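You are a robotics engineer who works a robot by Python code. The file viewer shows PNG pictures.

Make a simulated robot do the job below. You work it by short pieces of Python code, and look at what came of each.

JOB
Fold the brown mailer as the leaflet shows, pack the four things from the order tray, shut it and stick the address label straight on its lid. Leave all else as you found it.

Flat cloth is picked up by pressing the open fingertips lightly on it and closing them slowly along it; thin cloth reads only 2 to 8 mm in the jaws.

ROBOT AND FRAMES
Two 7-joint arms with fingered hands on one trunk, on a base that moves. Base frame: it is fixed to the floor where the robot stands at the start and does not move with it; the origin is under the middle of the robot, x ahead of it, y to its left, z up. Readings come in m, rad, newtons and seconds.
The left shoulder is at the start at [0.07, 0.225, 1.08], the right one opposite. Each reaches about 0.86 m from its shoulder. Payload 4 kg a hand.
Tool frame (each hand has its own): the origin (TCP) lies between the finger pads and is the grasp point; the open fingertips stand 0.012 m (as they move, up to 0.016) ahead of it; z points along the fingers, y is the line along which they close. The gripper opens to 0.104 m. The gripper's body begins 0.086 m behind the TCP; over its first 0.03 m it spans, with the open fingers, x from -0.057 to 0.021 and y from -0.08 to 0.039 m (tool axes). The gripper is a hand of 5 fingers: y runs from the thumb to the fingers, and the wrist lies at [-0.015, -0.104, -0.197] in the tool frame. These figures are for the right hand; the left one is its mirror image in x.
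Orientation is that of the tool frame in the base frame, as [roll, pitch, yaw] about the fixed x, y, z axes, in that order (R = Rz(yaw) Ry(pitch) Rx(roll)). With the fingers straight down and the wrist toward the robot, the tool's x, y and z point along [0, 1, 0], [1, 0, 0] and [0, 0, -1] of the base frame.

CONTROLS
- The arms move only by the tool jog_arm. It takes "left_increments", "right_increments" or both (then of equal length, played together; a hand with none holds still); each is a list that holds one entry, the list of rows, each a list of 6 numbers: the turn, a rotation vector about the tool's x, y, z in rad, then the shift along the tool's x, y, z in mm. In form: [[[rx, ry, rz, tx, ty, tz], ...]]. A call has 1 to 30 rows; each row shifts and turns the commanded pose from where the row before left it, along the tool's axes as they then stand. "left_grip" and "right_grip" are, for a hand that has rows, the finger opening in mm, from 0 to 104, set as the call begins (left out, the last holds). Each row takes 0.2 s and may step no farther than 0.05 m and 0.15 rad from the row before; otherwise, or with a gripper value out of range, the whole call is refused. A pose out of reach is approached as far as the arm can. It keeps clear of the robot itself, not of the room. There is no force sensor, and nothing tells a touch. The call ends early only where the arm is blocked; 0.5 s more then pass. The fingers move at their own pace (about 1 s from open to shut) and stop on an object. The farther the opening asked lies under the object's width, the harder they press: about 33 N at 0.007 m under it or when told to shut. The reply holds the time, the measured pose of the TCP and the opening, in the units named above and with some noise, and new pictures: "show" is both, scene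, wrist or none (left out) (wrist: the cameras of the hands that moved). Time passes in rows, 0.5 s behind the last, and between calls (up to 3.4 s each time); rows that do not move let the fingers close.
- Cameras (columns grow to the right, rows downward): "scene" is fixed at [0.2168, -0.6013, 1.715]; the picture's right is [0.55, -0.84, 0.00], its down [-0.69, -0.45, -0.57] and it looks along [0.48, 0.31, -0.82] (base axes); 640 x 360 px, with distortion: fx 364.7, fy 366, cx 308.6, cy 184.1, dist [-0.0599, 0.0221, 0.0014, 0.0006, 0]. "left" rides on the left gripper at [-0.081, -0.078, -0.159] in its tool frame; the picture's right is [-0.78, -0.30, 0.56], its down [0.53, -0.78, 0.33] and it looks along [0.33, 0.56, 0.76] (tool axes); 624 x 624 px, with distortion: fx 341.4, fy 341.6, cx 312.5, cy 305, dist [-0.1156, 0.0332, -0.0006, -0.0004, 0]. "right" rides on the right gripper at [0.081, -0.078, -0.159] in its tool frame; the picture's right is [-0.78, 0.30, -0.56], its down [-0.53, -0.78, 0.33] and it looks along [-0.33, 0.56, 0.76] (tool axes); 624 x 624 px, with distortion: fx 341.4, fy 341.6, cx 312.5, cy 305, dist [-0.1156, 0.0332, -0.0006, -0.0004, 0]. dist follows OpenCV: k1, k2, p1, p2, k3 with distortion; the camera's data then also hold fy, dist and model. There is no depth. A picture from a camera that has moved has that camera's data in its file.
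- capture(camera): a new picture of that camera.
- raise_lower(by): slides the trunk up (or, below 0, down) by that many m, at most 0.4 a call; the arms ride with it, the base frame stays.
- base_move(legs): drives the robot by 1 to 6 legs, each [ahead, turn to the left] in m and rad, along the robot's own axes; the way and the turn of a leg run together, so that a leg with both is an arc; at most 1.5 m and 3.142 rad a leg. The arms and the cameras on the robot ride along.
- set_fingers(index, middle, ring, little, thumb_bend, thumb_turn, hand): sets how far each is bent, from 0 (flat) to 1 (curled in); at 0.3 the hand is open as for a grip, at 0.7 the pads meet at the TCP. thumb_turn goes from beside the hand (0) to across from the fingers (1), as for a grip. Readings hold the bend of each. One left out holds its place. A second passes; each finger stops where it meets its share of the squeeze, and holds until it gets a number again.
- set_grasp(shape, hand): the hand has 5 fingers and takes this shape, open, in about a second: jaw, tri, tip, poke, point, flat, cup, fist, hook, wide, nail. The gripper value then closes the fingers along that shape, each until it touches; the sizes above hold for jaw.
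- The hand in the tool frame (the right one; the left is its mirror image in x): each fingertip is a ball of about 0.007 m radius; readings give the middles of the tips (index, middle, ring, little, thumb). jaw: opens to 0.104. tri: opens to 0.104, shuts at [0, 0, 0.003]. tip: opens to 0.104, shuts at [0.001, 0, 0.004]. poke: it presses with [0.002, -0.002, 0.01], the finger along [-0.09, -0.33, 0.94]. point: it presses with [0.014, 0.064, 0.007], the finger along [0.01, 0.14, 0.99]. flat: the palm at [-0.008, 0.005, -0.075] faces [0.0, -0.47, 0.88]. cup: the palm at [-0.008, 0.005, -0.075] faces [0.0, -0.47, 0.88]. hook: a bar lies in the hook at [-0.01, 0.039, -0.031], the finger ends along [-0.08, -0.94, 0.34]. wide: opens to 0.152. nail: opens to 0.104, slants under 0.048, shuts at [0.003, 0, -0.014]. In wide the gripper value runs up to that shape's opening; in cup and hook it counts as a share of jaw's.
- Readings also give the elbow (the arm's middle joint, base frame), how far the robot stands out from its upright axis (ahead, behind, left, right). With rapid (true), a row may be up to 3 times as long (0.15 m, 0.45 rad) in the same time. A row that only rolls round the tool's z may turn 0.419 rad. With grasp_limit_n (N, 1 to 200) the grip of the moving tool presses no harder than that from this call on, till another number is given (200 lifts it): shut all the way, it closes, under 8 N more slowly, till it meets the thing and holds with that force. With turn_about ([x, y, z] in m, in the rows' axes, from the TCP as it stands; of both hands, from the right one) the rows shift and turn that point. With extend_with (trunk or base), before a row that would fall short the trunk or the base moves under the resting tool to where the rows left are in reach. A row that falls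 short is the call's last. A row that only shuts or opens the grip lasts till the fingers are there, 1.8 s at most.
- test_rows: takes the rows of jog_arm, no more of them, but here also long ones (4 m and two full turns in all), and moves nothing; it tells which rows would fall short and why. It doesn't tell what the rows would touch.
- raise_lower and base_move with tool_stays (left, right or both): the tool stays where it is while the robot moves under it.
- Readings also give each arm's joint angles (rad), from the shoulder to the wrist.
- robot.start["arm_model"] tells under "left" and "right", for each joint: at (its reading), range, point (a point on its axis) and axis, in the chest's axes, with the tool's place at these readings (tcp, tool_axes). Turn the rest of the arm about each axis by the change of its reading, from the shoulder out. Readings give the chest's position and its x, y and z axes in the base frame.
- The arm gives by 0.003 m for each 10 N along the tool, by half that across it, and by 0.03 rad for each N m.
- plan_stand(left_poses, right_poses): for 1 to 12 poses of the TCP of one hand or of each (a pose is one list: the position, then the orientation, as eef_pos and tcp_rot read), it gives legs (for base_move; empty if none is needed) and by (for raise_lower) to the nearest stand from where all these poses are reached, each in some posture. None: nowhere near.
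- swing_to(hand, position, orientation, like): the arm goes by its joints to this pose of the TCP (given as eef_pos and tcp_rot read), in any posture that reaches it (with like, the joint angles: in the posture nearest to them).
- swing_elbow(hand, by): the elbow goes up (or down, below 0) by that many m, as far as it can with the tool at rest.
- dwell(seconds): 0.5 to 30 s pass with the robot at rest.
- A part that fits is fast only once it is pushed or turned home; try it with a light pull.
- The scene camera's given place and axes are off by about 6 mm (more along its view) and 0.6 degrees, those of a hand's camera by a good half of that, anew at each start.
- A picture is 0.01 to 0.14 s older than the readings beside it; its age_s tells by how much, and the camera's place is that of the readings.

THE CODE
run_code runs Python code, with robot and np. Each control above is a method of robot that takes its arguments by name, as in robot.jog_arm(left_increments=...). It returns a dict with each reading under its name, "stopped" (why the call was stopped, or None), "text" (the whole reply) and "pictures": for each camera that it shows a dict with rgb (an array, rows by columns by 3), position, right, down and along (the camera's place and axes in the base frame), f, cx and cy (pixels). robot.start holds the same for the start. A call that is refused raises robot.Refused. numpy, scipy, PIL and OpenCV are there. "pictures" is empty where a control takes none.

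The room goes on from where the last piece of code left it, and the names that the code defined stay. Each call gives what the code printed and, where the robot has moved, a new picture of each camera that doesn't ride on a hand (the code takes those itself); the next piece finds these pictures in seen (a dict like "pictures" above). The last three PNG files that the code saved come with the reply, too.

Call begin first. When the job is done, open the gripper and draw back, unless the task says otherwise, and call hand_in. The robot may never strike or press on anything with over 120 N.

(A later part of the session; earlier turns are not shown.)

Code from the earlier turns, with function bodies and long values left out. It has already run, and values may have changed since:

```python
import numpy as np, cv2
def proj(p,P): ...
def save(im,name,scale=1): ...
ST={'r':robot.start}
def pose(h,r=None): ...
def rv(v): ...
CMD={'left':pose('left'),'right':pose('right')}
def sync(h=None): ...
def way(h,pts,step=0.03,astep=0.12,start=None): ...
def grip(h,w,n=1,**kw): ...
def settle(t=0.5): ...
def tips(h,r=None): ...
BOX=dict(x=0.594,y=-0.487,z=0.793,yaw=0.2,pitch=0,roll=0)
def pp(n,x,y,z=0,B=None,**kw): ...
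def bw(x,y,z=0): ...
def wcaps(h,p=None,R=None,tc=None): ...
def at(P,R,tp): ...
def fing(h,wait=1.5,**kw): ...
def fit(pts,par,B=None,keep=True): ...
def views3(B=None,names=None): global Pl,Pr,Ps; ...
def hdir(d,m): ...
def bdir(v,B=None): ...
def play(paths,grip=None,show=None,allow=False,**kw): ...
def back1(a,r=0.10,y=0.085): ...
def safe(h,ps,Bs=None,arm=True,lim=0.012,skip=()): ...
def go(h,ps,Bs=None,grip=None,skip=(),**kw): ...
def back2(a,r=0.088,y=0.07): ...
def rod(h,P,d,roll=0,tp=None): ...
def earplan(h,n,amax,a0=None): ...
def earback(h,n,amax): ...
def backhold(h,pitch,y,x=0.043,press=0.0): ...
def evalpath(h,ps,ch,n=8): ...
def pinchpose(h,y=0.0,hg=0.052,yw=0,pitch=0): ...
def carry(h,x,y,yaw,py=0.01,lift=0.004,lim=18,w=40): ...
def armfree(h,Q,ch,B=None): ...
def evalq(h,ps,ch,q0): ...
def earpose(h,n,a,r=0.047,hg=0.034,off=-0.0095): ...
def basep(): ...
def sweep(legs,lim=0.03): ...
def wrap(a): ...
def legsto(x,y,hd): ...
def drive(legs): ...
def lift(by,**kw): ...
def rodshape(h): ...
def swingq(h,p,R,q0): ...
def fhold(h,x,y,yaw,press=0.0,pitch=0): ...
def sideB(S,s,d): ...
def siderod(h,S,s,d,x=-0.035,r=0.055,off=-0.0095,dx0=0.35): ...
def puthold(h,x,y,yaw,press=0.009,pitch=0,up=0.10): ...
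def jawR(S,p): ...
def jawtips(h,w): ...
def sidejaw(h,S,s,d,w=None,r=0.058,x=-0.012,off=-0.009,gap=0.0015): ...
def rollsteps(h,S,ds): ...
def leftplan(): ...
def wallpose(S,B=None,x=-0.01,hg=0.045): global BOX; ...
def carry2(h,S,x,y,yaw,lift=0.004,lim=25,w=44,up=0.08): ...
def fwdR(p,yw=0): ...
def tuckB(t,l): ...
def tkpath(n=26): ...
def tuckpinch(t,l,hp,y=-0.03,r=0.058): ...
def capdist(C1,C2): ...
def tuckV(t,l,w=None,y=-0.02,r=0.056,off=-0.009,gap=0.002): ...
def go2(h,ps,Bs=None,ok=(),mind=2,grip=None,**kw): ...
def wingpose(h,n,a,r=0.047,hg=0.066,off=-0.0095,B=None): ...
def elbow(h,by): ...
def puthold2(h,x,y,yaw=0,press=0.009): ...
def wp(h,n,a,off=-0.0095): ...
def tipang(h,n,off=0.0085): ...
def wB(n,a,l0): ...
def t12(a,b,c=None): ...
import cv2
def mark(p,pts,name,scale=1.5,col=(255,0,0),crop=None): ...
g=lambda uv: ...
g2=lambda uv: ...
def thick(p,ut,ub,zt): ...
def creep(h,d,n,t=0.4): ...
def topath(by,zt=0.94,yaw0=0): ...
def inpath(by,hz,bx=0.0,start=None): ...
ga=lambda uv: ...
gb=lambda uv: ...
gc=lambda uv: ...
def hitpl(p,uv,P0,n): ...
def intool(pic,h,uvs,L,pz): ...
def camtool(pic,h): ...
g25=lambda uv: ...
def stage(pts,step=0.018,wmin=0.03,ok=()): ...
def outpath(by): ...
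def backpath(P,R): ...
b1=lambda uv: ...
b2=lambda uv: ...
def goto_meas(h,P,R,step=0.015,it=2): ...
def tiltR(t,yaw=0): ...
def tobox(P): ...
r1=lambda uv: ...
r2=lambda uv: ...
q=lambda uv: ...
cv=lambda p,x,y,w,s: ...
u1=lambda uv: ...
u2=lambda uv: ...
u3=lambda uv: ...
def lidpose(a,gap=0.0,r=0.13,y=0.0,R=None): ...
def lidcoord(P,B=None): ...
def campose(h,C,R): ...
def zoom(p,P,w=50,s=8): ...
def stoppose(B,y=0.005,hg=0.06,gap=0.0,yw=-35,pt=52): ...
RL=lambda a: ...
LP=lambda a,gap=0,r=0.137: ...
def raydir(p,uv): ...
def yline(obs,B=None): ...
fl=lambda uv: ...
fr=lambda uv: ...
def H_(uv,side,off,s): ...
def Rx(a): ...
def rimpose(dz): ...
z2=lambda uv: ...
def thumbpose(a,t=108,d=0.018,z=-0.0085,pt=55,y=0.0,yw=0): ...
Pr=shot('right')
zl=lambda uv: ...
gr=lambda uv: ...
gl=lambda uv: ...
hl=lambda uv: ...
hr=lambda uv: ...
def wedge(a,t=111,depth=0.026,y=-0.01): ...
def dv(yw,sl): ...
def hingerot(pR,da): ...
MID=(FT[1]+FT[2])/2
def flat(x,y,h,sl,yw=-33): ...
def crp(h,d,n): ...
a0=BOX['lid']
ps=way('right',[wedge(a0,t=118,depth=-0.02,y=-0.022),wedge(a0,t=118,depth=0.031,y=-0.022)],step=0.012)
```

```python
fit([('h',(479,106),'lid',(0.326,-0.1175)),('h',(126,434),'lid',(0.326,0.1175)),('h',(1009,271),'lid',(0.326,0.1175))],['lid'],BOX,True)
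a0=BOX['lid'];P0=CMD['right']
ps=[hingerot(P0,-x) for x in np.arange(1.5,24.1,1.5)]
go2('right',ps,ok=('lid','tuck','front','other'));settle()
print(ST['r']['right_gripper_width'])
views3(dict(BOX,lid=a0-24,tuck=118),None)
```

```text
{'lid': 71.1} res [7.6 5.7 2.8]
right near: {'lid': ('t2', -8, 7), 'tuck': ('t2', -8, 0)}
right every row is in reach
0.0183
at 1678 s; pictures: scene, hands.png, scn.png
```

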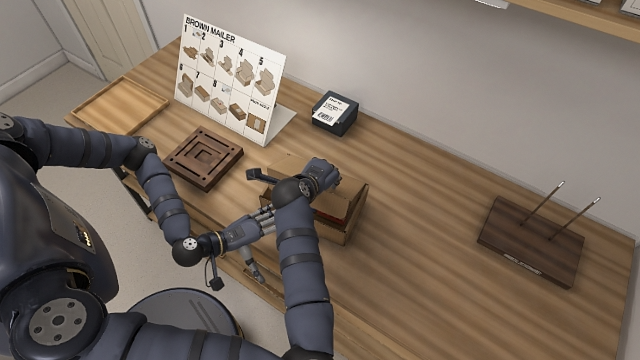

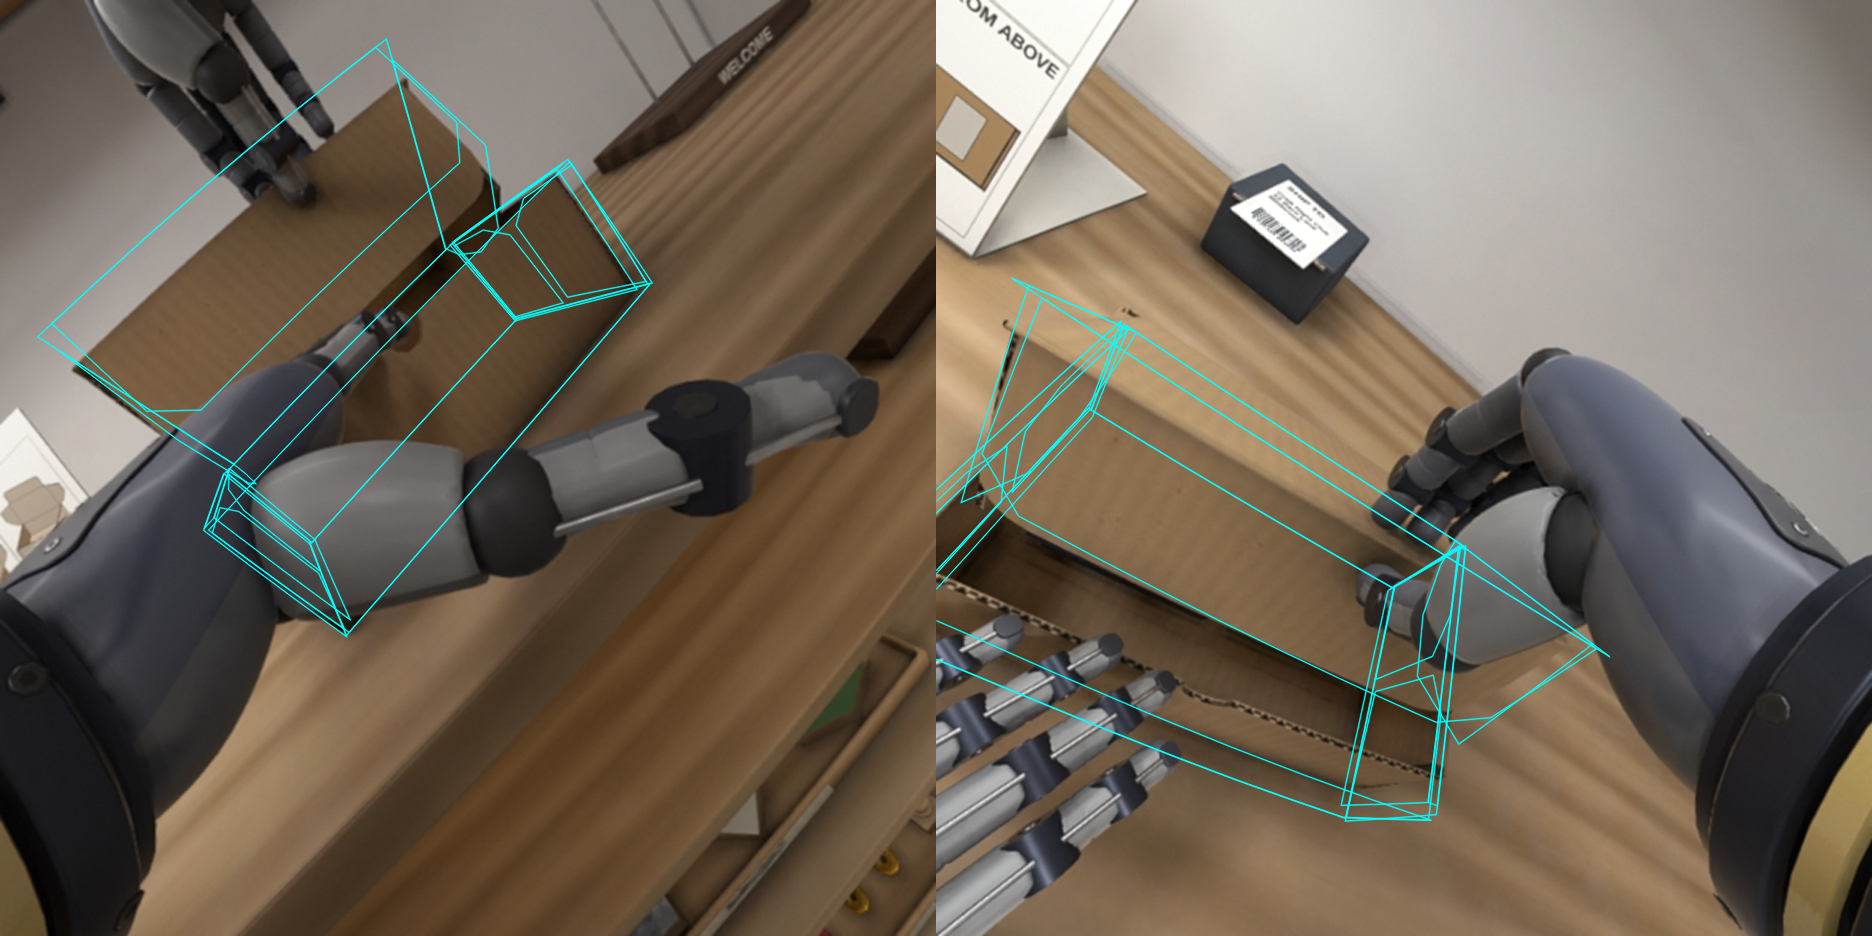

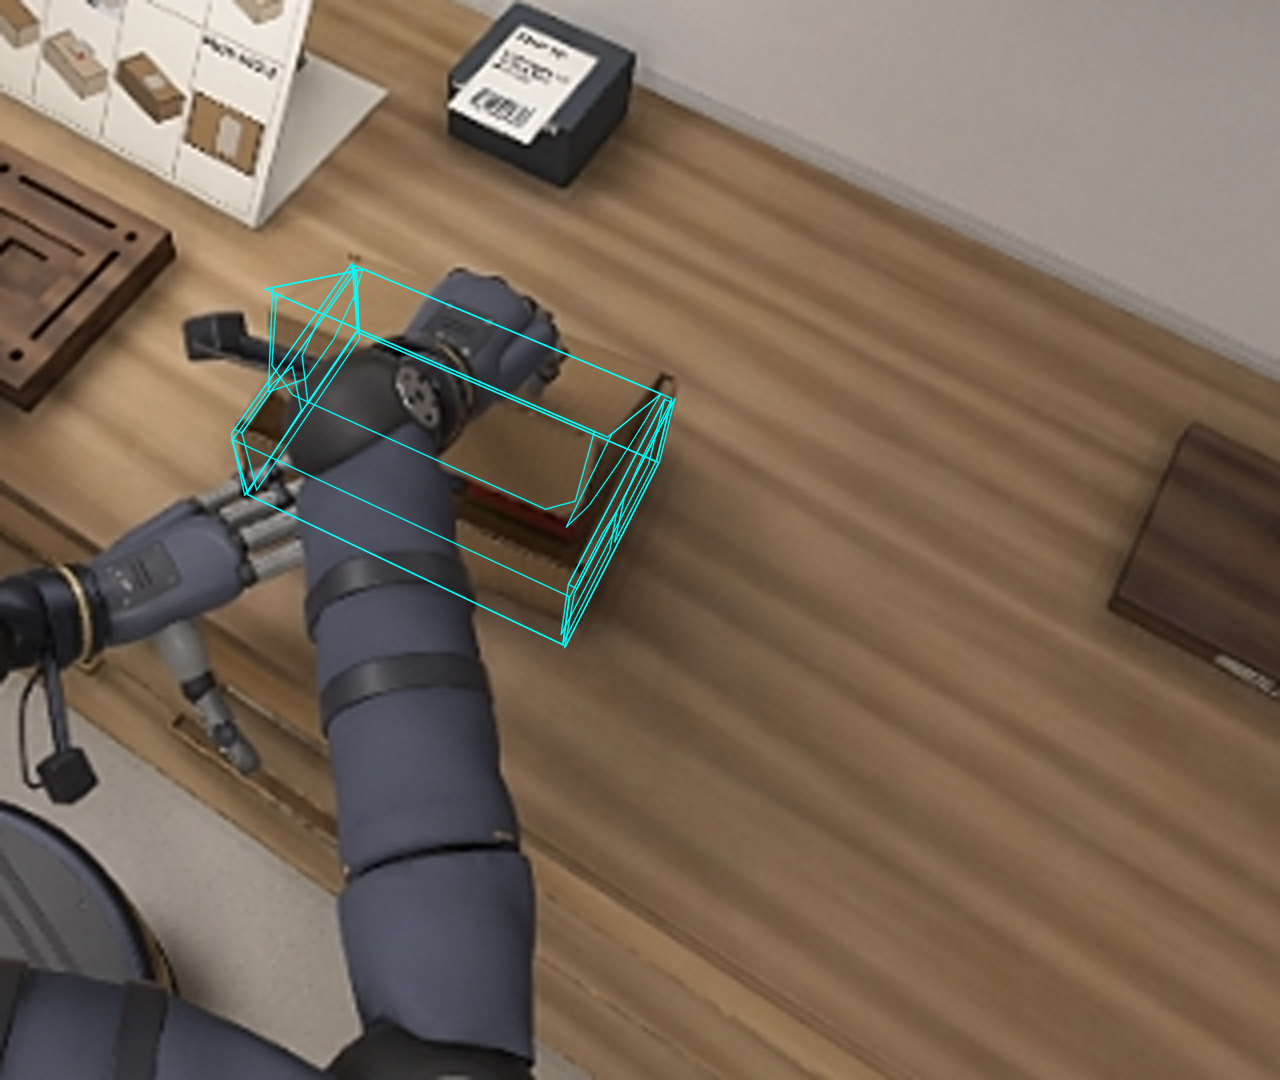

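```python
BOX['x']+=0.012;BOX['lid']=54;BOX['tuck']=118;BOX['front']=89
fit([('h',(1128,311),'back',(0.1645,0.1255)),('h',(1005,323),'lid',(0.326,0.1175)),('h',(1443,775),'front',(-0.164,-0.1255)),('h',(406,80),'lid',(0.326,-0.1175)),('h',(74,368),'lid',(0.326,0.1175)),('h',(557,174),'front',(-0.164,-0.1255)),('h',(1220,698),'front',(-0.164,0))],['x','y','yaw','lid'],BOX,True)
print(tobox(pp('tuck',0.4035,0,0,BOX)))
settle(0.5);w=ST['r']['right_gripper_width'];print(w)
if w>0.013:
    p,R=CMD['left'];m=tobox(p+R@MID);print(m)
    tgt=lambda x,h:at(bw(x,m[1],h),R,MID)
    ps=way('left',[tgt(m[0]-0.002,0.0945),tgt(-0.036,0.0935)],step=0.012)
    play({'left':ps});settle()
    print(ST['r']['right_gripper_width'],np.round([tobox(t) for t in tips('left')],4))
views3(BOX,None)
```

```text
{'x': 0.6858, 'y': -0.3187, 'yaw': 7.5, 'lid': 54.5} res [1.5 4.6 1.5 8.3 7.8 4.4 6.1]
[-0.0592 -0.      0.1012]
0.0178
[-0.0922  0.039   0.0884]
0.0108 [[-0.0585  0.0139  0.0935]
 [-0.0362  0.0268  0.0942]
 [-0.0315  0.0492  0.1024]
 [-0.0384  0.0813  0.0982]
 [-0.2191  0.0195  0.0521]]
at 1682 s; pictures: scene, hands.png, scn.png
```

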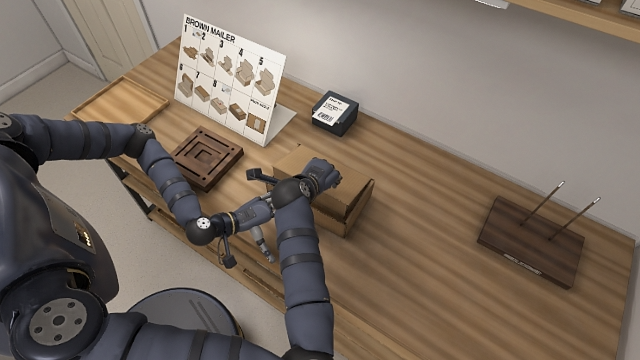

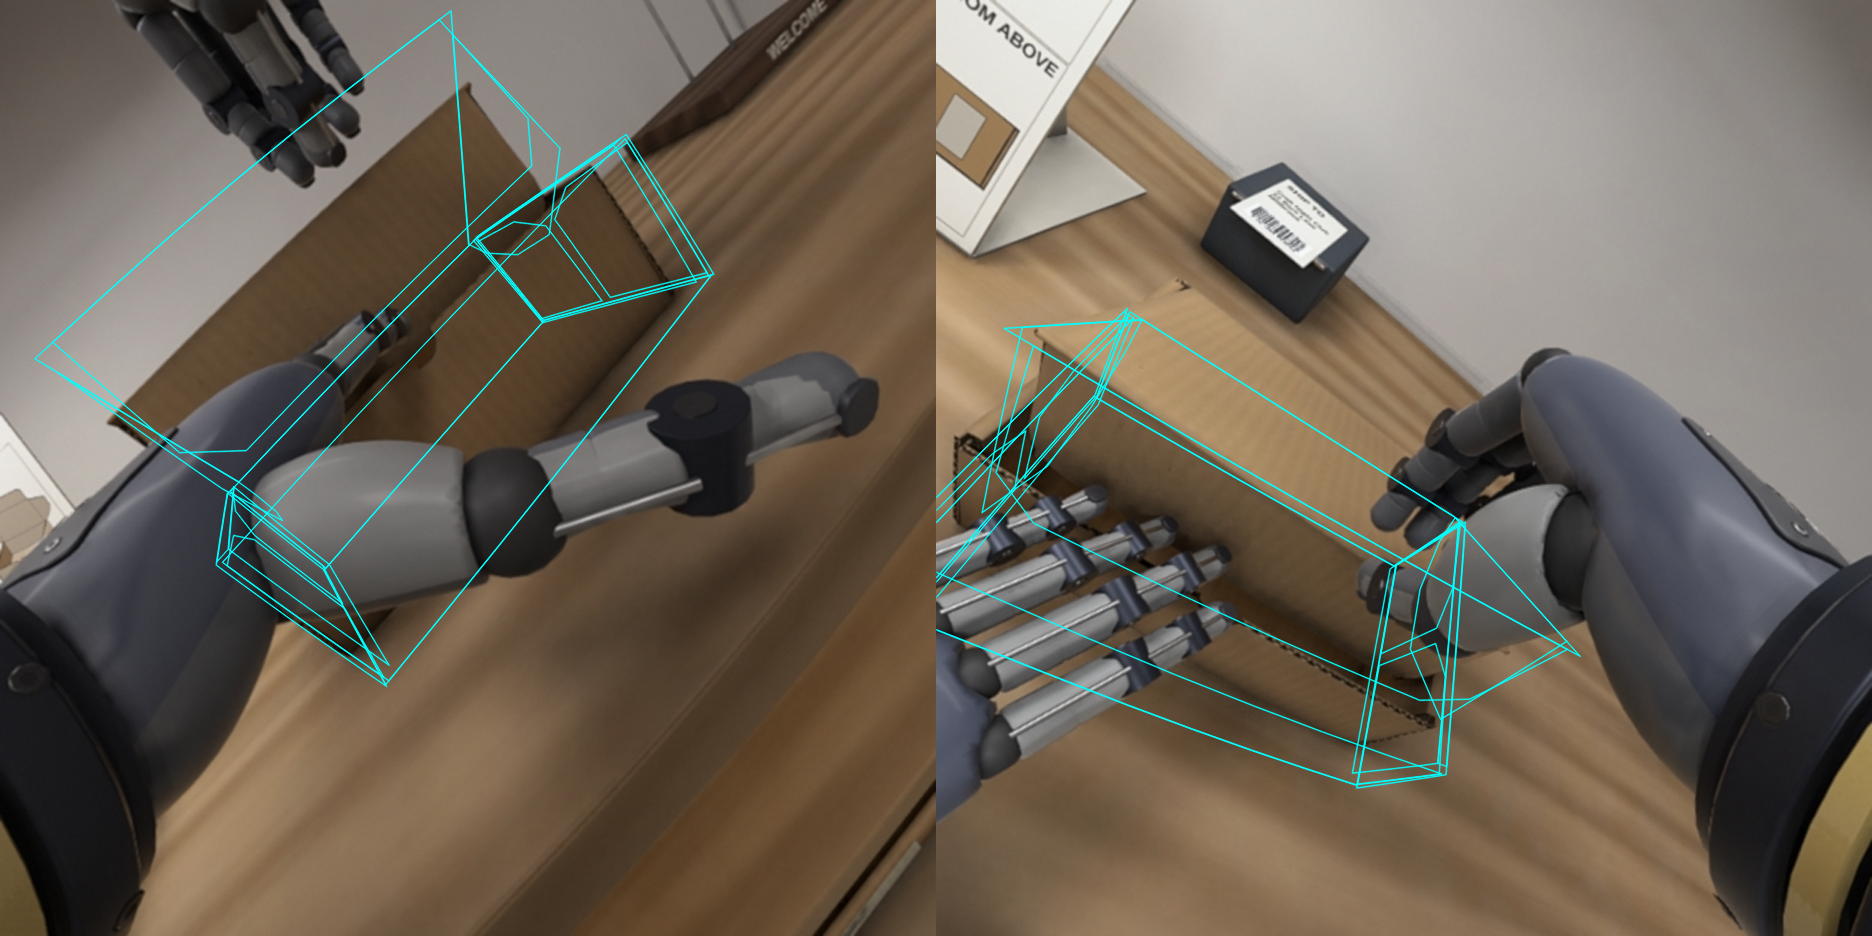

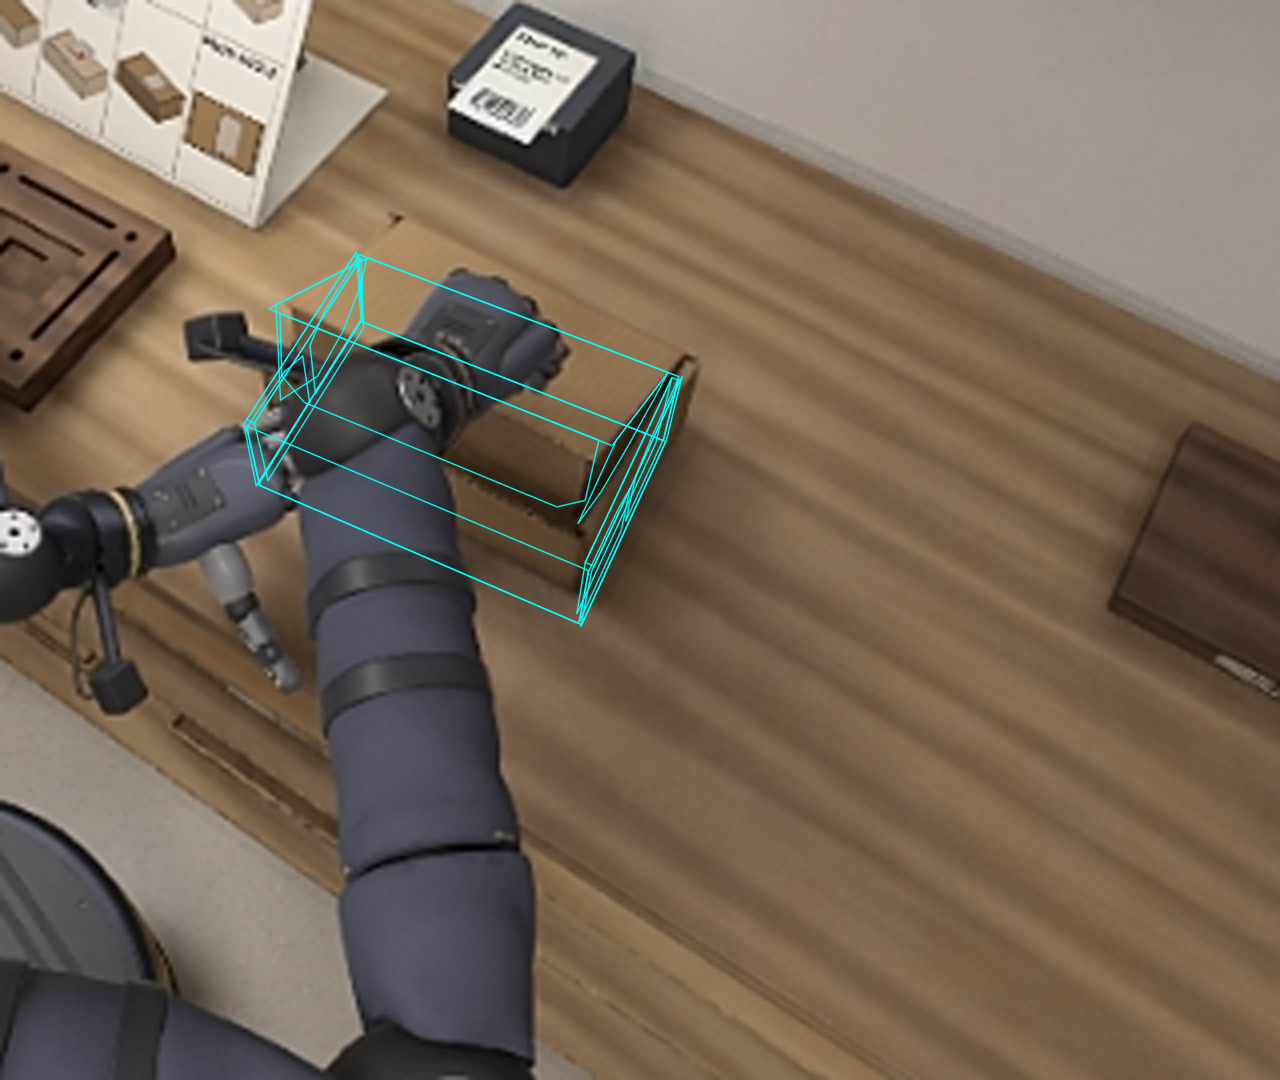

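```python
p,R=CMD['left']
play({'left':way('left',[(p+[0,0,0.006],R),(p+bdir([-0.045,0.02,0.016]),R)],step=0.01)});settle()
grip('right',70);settle()
BOX['x']+=0.035;BOX['y']+=0.012;BOX['yaw']=3;BOX['lid']=64;BOX['tuck']=110
sync()
ps=way('right',[wedge(BOX['lid'],depth=-0.05)],step=0.02)
go2('right',ps);settle()
views3(BOX,None)
```

```text
right near: {}
right every row is in reach
at 1687 s; pictures: scene, hands.png, scn.png
```

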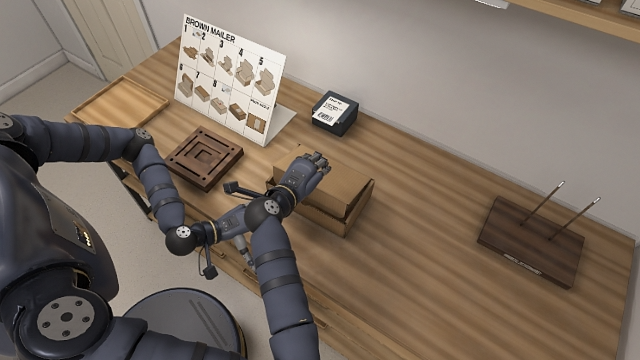

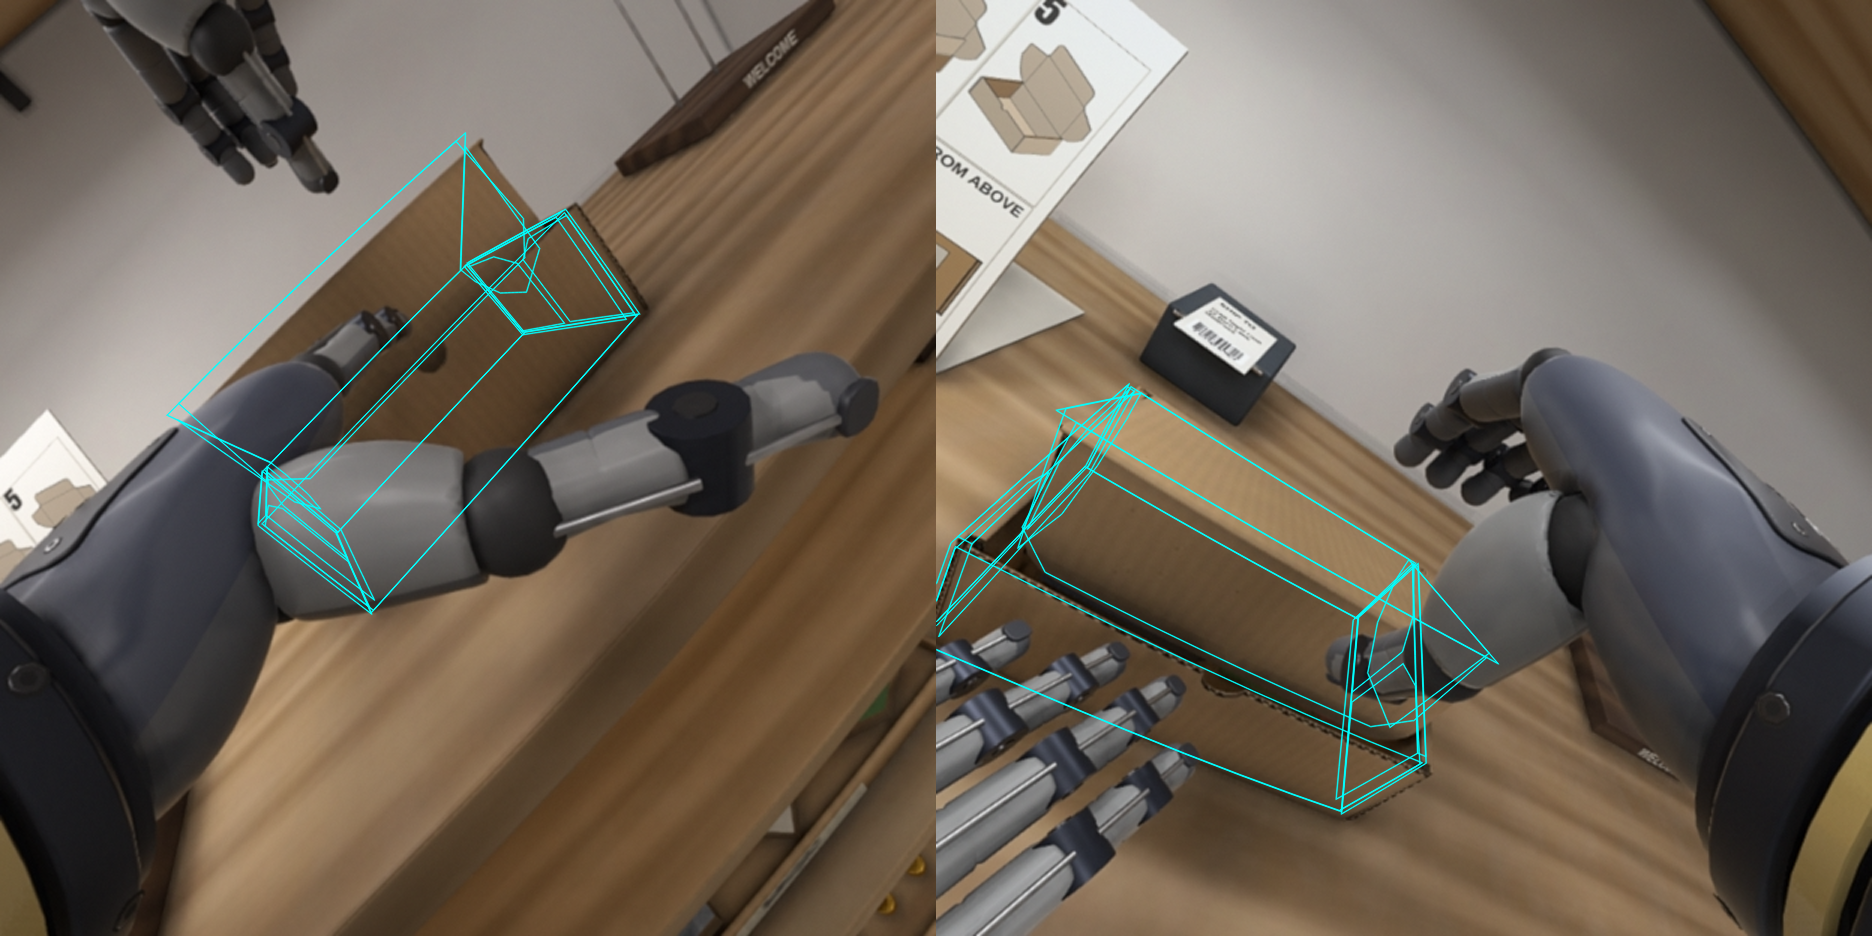

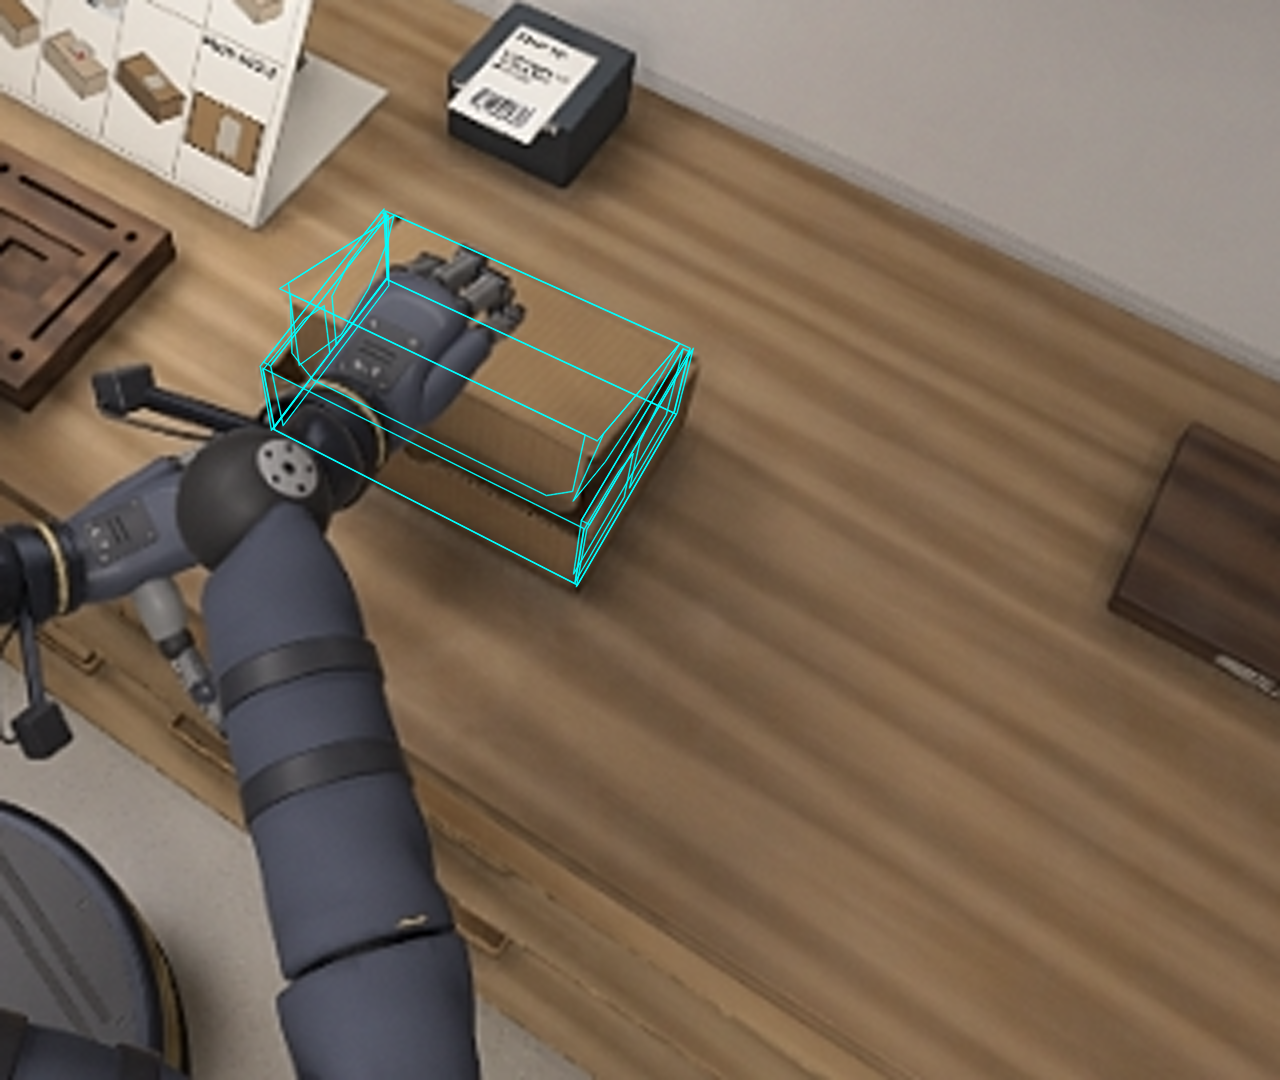

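```python
fit([('h',(1143,392),'back',(0.1645,0.1255)),('h',(1062,431),'lid',(0.326,0.1175)),('h',(1430,773),'front',(-0.164,-0.1255)),('h',(958,548),'front',(-0.164,0.1255)),('h',(481,141),'lid',(0.326,-0.1175)),('h',(577,205),'front',(-0.164,-0.1255)),('h',(646,307),'front',(-0.0815,-0.1255)),('h',(1348,817),'front',(-0.0815,-0.1255))],['x','y','yaw','lid','front'],BOX,True)
b=cv2.resize(Pr['rgb'][230:580,0:400],None,fx=3.5,fy=3.5,interpolation=cv2.INTER_CUBIC)
b=np.clip(255*(b/255.)**0.7,0,255).astype(np.uint8)
for t,c in ((104,(255,0,0)),(110,(0,255,0)),(118,(0,0,255))):
    for fx,fy in ((0.4035,0.092),(0.4035,0.0),(0.4035,-0.092),(0.386,0.109)):
        u=np.ravel(proj(Pr,pp('tuck',fx,fy,0,dict(BOX,tuck=t))));cv2.circle(b,(int((u[0]+.5)*3.5),int((u[1]-230+.5)*3.5)),3,c,-1)
save(b,'b.png')
```

```text
{'x': 0.7211, 'y': -0.3134, 'yaw': 1.8, 'lid': 66.7, 'front': 87.3} res [0.2 0.2 1.1 6.5 5.5 2.1 3.1 2.2]
at 1687 s; pictures: b.png
```

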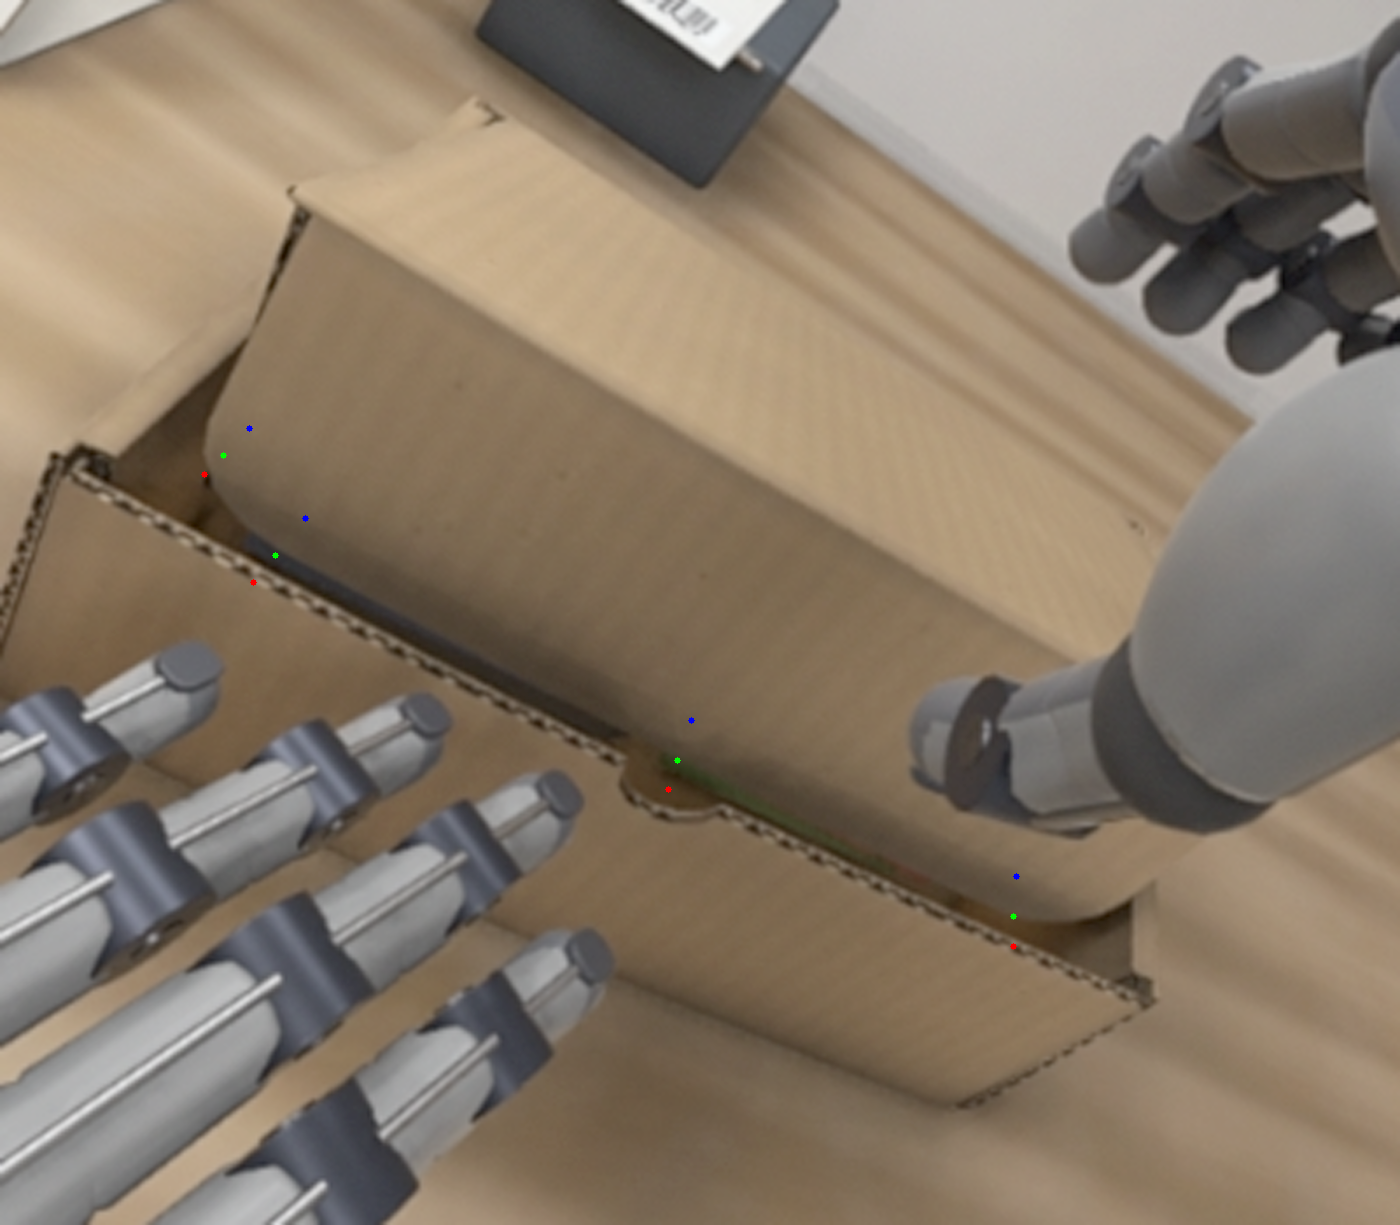

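```python
BOX['tuck']=111
sync()
ps=way('left',[flat(-0.135,0.06,0.135,5)],step=0.015);go2('left',ps);settle()
fing('left',wait=3.0,index=0.65,middle=0.40,ring=0.45,little=0.44)
FT=np.array(ST['r']['left_fingertips']);print(np.round(FT,4),ST['r']['left_bend'])
def hookR(sl,yw):
    d=dv(yw,sl);R=rod('left',bw(0,0,0),d)[1]
    from scipy.optimize import brentq
    f=lambda a:(rv(bdir(d)*a)@R@(FT[3]-FT[1]))[2]
    return rv(bdir(d)*brentq(f,-0.6,0.6))@R
for yw in (-20,-26,-33):
    R=hookR(10,yw);p,_=at(bw(-0.0765,0.045,0.077),R,FT[2])
    print(yw,np.round([tobox(p+R@t) for t in FT],4).tolist())
    r=evalq('left',[(p,R),(p+[-0.04,0,0],R)],None,ST['r']['left_joint angles']);print(None if r is None else np.round(r[:4],3))
for c in wcaps('left',p,R): print([np.round(tobox(x),3) if np.ndim(x) else x for x in c])
```

```text
left near: {}
left every row is in reach
[[-0.0062  0.0146  0.0047]
 [ 0.0108  0.0455  0.0034]
 [ 0.0274  0.0396  0.0002]
 [ 0.0437  0.043  -0.0125]
 [-0.1019 -0.0386 -0.0599]] [0.65, 0.4, 0.45, 0.43, 0.35, 0.18]
-20 [[-0.103, 0.0149, 0.0642], [-0.0767, 0.0283, 0.0835], [-0.0765, 0.045, 0.077], [-0.0762, 0.0649, 0.0835], [-0.2157, -0.0381, 0.0897]]
[0.483 0.485 0.497 0.081]
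-26 [[-0.106, 0.0178, 0.0642], [-0.0784, 0.0284, 0.0835], [-0.0765, 0.045, 0.077], [-0.0742, 0.0648, 0.0835], [-0.2236, -0.0231, 0.0897]]
[0.562 0.472 0.484 0.076]
-33 [[-0.1091, 0.0216, 0.0642], [-0.0804, 0.0288, 0.0835], [-0.0765, 0.045, 0.077], [-0.0718, 0.0644, 0.0835], [-0.2308, -0.0047, 0.0897]]
[0.642 0.459 0.473 0.069]
[array([-0.278,  0.181,  0.099]), array([-0.278,  0.181,  0.099]), 0.04, 'wrist']
[array([-0.278,  0.181,  0.099]), array([-0.23 ,  0.145,  0.095]), 0.031, 'cuff']
[array([-0.296,  0.078,  0.118]), array([-0.315,  0.083,  0.121]), 0.024, 'cam']
[array([-0.296,  0.078,  0.118]), array([-0.246,  0.126,  0.101]), 0.01, 'boom']
[array([-0.212,  0.114,  0.092]), array([-0.154,  0.066,  0.127]), 0.014, 'palm']
[array([-0.147,  0.062,  0.13 ]), array([-0.119,  0.038,  0.106]), 0.0095, 'f00']
[array([-0.119,  0.038,  0.106]), array([-0.11 ,  0.027,  0.082]), 0.009, 'f01']
[array([-0.11 ,  0.027,  0.082]), array([-0.109,  0.022,  0.064]), 0.007, 'f02']
[array([-0.206,  0.123,  0.089]), array([-0.138,  0.083,  0.122]), 0.014, 'palm']
[array([-0.131,  0.078,  0.126]), array([-0.096,  0.052,  0.12 ]), 0.0095, 'f10']
[array([-0.096,  0.052,  0.12 ]), array([-0.083,  0.036,  0.101]), 0.009, 'f11']
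[array([-0.083,  0.036,  0.101]), array([-0.08 ,  0.029,  0.083]), 0.007, 'f12']
[array([-0.201,  0.131,  0.087]), array([-0.134,  0.101,  0.115]), 0.014, 'palm']
[array([-0.127,  0.097,  0.118]), array([-0.093,  0.07 ,  0.112]), 0.0095, 'f20']
[array([-0.093,  0.07 ,  0.112]), array([-0.08 ,  0.053,  0.094]), 0.009, 'f21']
[array([-0.08 ,  0.053,  0.094]), array([-0.076,  0.045,  0.077]), 0.007, 'f22']
[array([-0.196,  0.137,  0.085]), array([-0.136,  0.122,  0.107]), 0.014, 'palm']
[array([-0.129,  0.118,  0.11 ]), array([-0.097,  0.092,  0.109]), 0.0095, 'f30']
[array([-0.097,  0.092,  0.109]), array([-0.08 ,  0.075,  0.097]), 0.009, 'f31']
[array([-0.08 ,  0.075,  0.097]), array([-0.072,  0.064,  0.083]), 0.007, 'f32']
[array([-0.194,  0.087,  0.1  ]), array([-0.228,  0.052,  0.09 ]), 0.016, 't0']
[array([-0.228,  0.052,  0.09 ]), array([-0.235,  0.017,  0.088]), 0.01, 't1']
[array([-0.235,  0.017,  0.088]), array([-0.231, -0.005,  0.09 ]), 0.0075, 't2']
at 1693 s; pictures: scene
```

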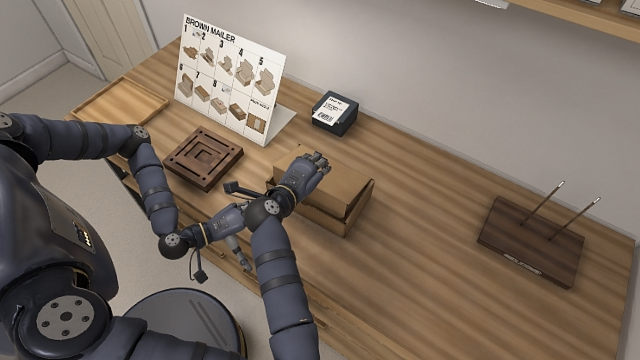

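```python
fing('left',wait=1.5,middle=0.415,ring=0.44,little=0.45)
FT=np.array(ST['r']['left_fingertips']);print(np.round(FT,4),ST['r']['left_bend'])
HR=hookR(3,-20);HP=FT[1:4].mean(0)
hk=lambda x,h,y=0.045:at(bw(x,y,h),HR,HP)
p,R=hk(-0.077,0.075);print(np.round([tobox(p+R@t) for t in FT],4).tolist())
sync()
ps=way('left',[hk(-0.10,0.105),hk(-0.080,0.101)],step=0.012);go2('left',ps,mind=-1);settle()
goto_meas('left',*hk(-0.079,0.099))
print(np.round([tobox(t) for t in tips('left')],4).tolist())
views3(BOX,None)
```

```text
[[-0.0062  0.0146  0.0047]
 [ 0.0109  0.0457  0.0035]
 [ 0.0269  0.0411  0.0008]
 [ 0.0429  0.0423 -0.0138]
 [-0.1019 -0.0386 -0.0599]] [0.65, 0.41, 0.44, 0.45, 0.35, 0.18]
[[-0.1058, 0.014, 0.0617], [-0.0768, 0.0276, 0.077], [-0.0763, 0.0433, 0.071], [-0.0779, 0.0641, 0.077], [-0.2143, -0.0376, 0.1032]]
left near: {'front': ('f22', 8, 9), 'tuck': ('f22', 3, 9)}
left every row is in reach
err [ 1.   0.6 -0. ]
[[-0.1089, 0.0133, 0.0857], [-0.0799, 0.0267, 0.1013], [-0.0794, 0.0425, 0.0954], [-0.0809, 0.0632, 0.1016], [-0.2178, -0.0383, 0.1262]]
at 1699 s; pictures: scene, hands.png, scn.png
```

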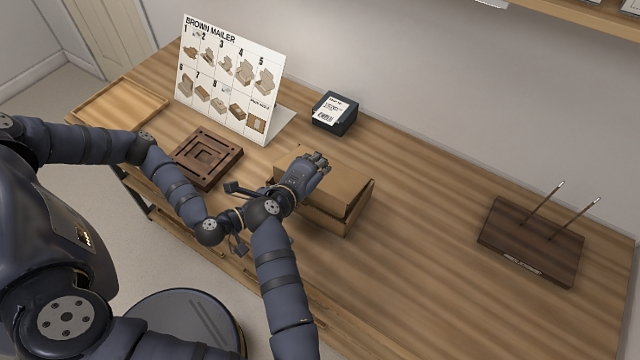

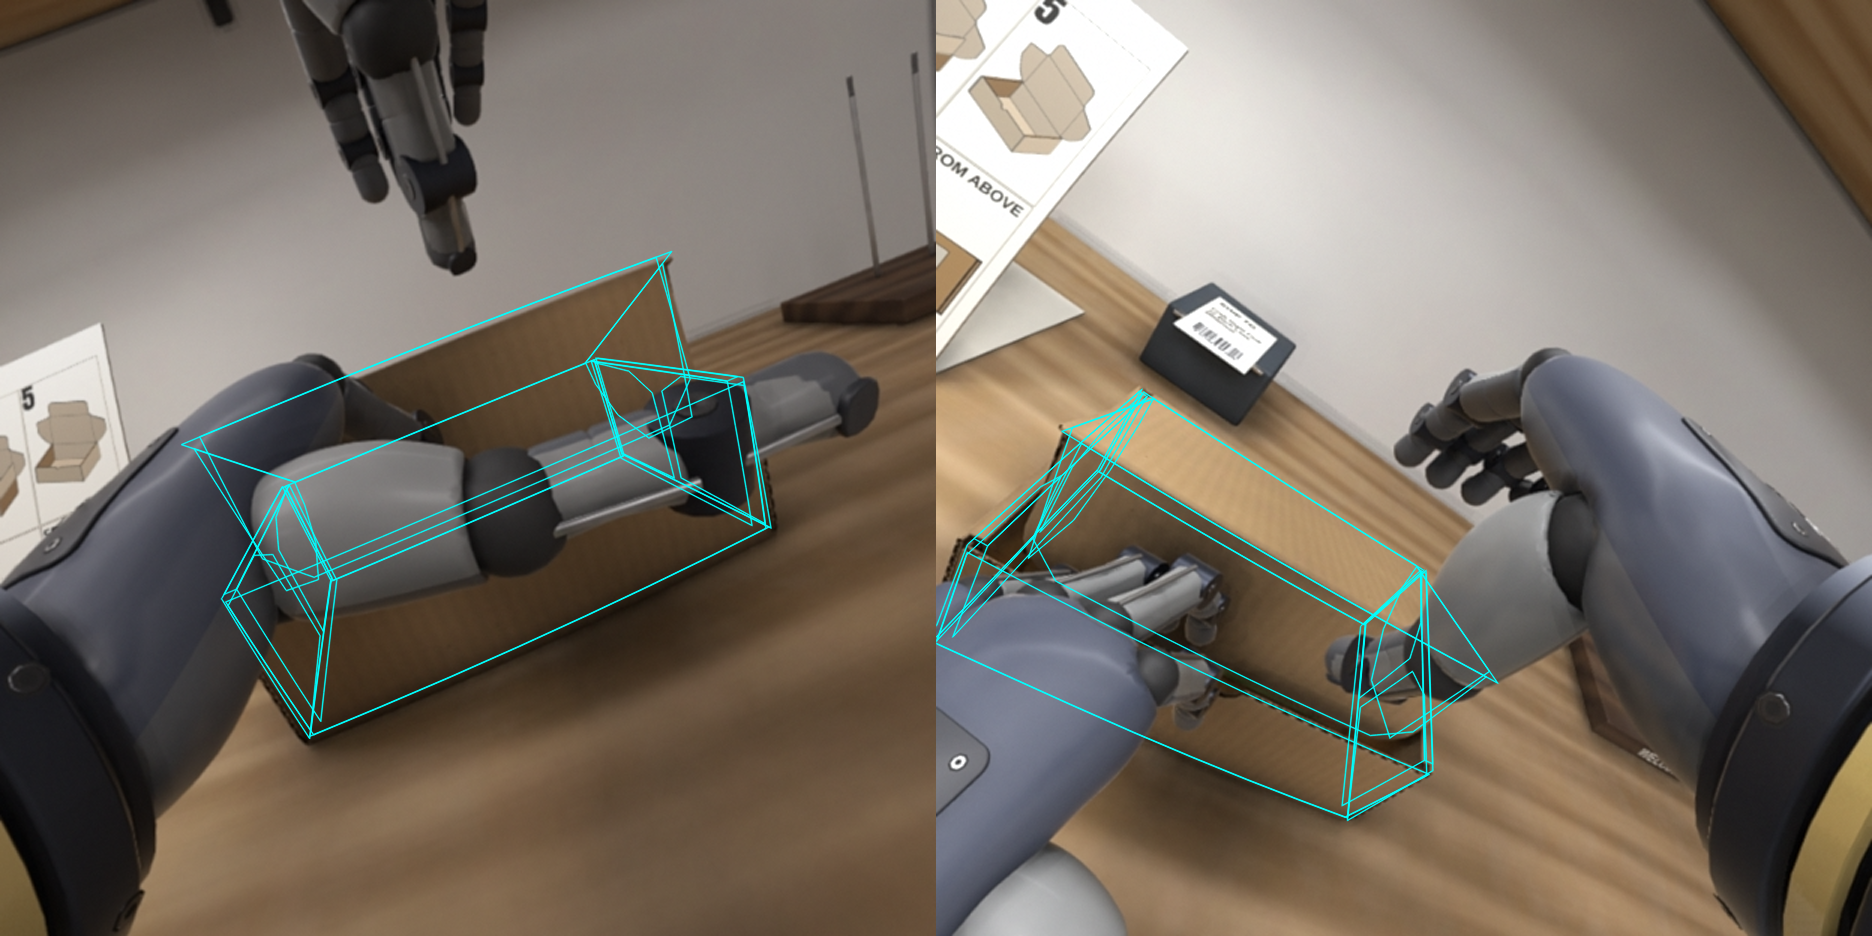

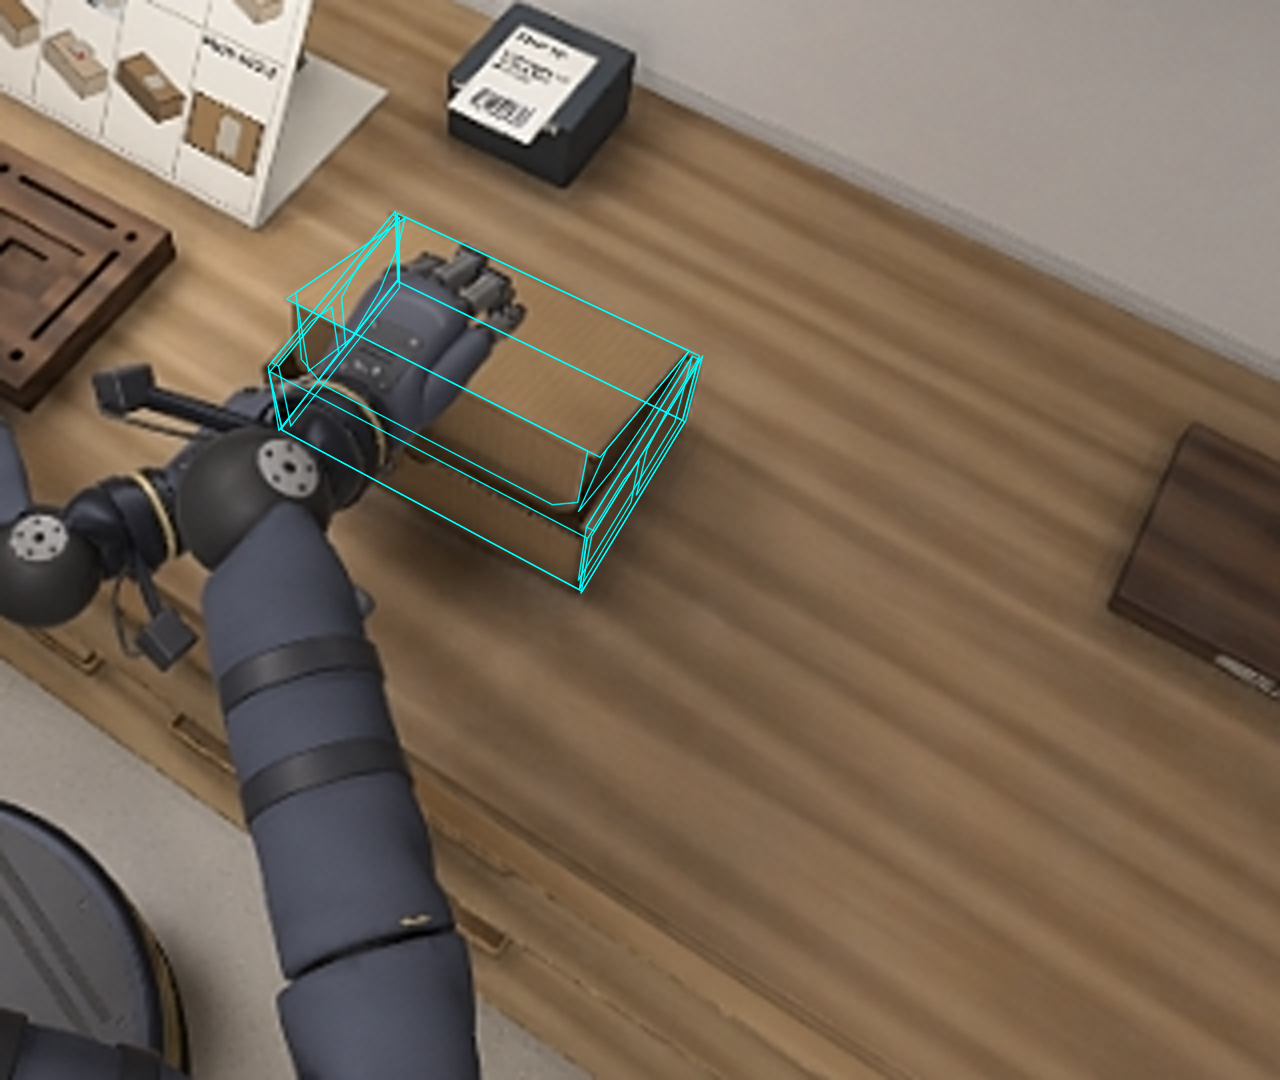

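```python
play({'left':[(CMD['left'][0]+bdir([0.0035,0,-0.001]),HR)]});settle()
for k in range(5):
    play({'left':[(CMD['left'][0]+[0,0,-0.0022],HR),(CMD['left'][0]+[0,0,-0.0044],HR)]});settle(0.5)
    d=(np.array(ST['r']['left_fingertips'])-FT)[1:4]@HR.T
    print(np.round(tobox(tips('left')[1:4].mean(0)),4),np.round(d[:,[0,2]]*1000,1).tolist())
    if np.abs(d).max()>0.004: break
views3(BOX,None)
```

```text
[-0.0755  0.0445  0.0935] [[0.0, 0.0], [-0.3, 0.2], [0.0, 0.0]]
[-0.0763  0.0448  0.0888] [[0.0, 0.0], [0.1, 0.4], [0.0, 0.0]]
[-0.076   0.0445  0.0841] [[0.0, 0.0], [-0.7, -0.2], [0.0, 0.0]]
[-0.0754  0.0445  0.0811] [[-1.0, -1.3], [-0.1, -0.0], [0.0, 0.0]]
[-0.0756  0.0451  0.0786] [[-1.0, -1.8], [-0.1, -0.0], [2.5, 2.6]]
at 1707 s; pictures: scene, hands.png, scn.png
```

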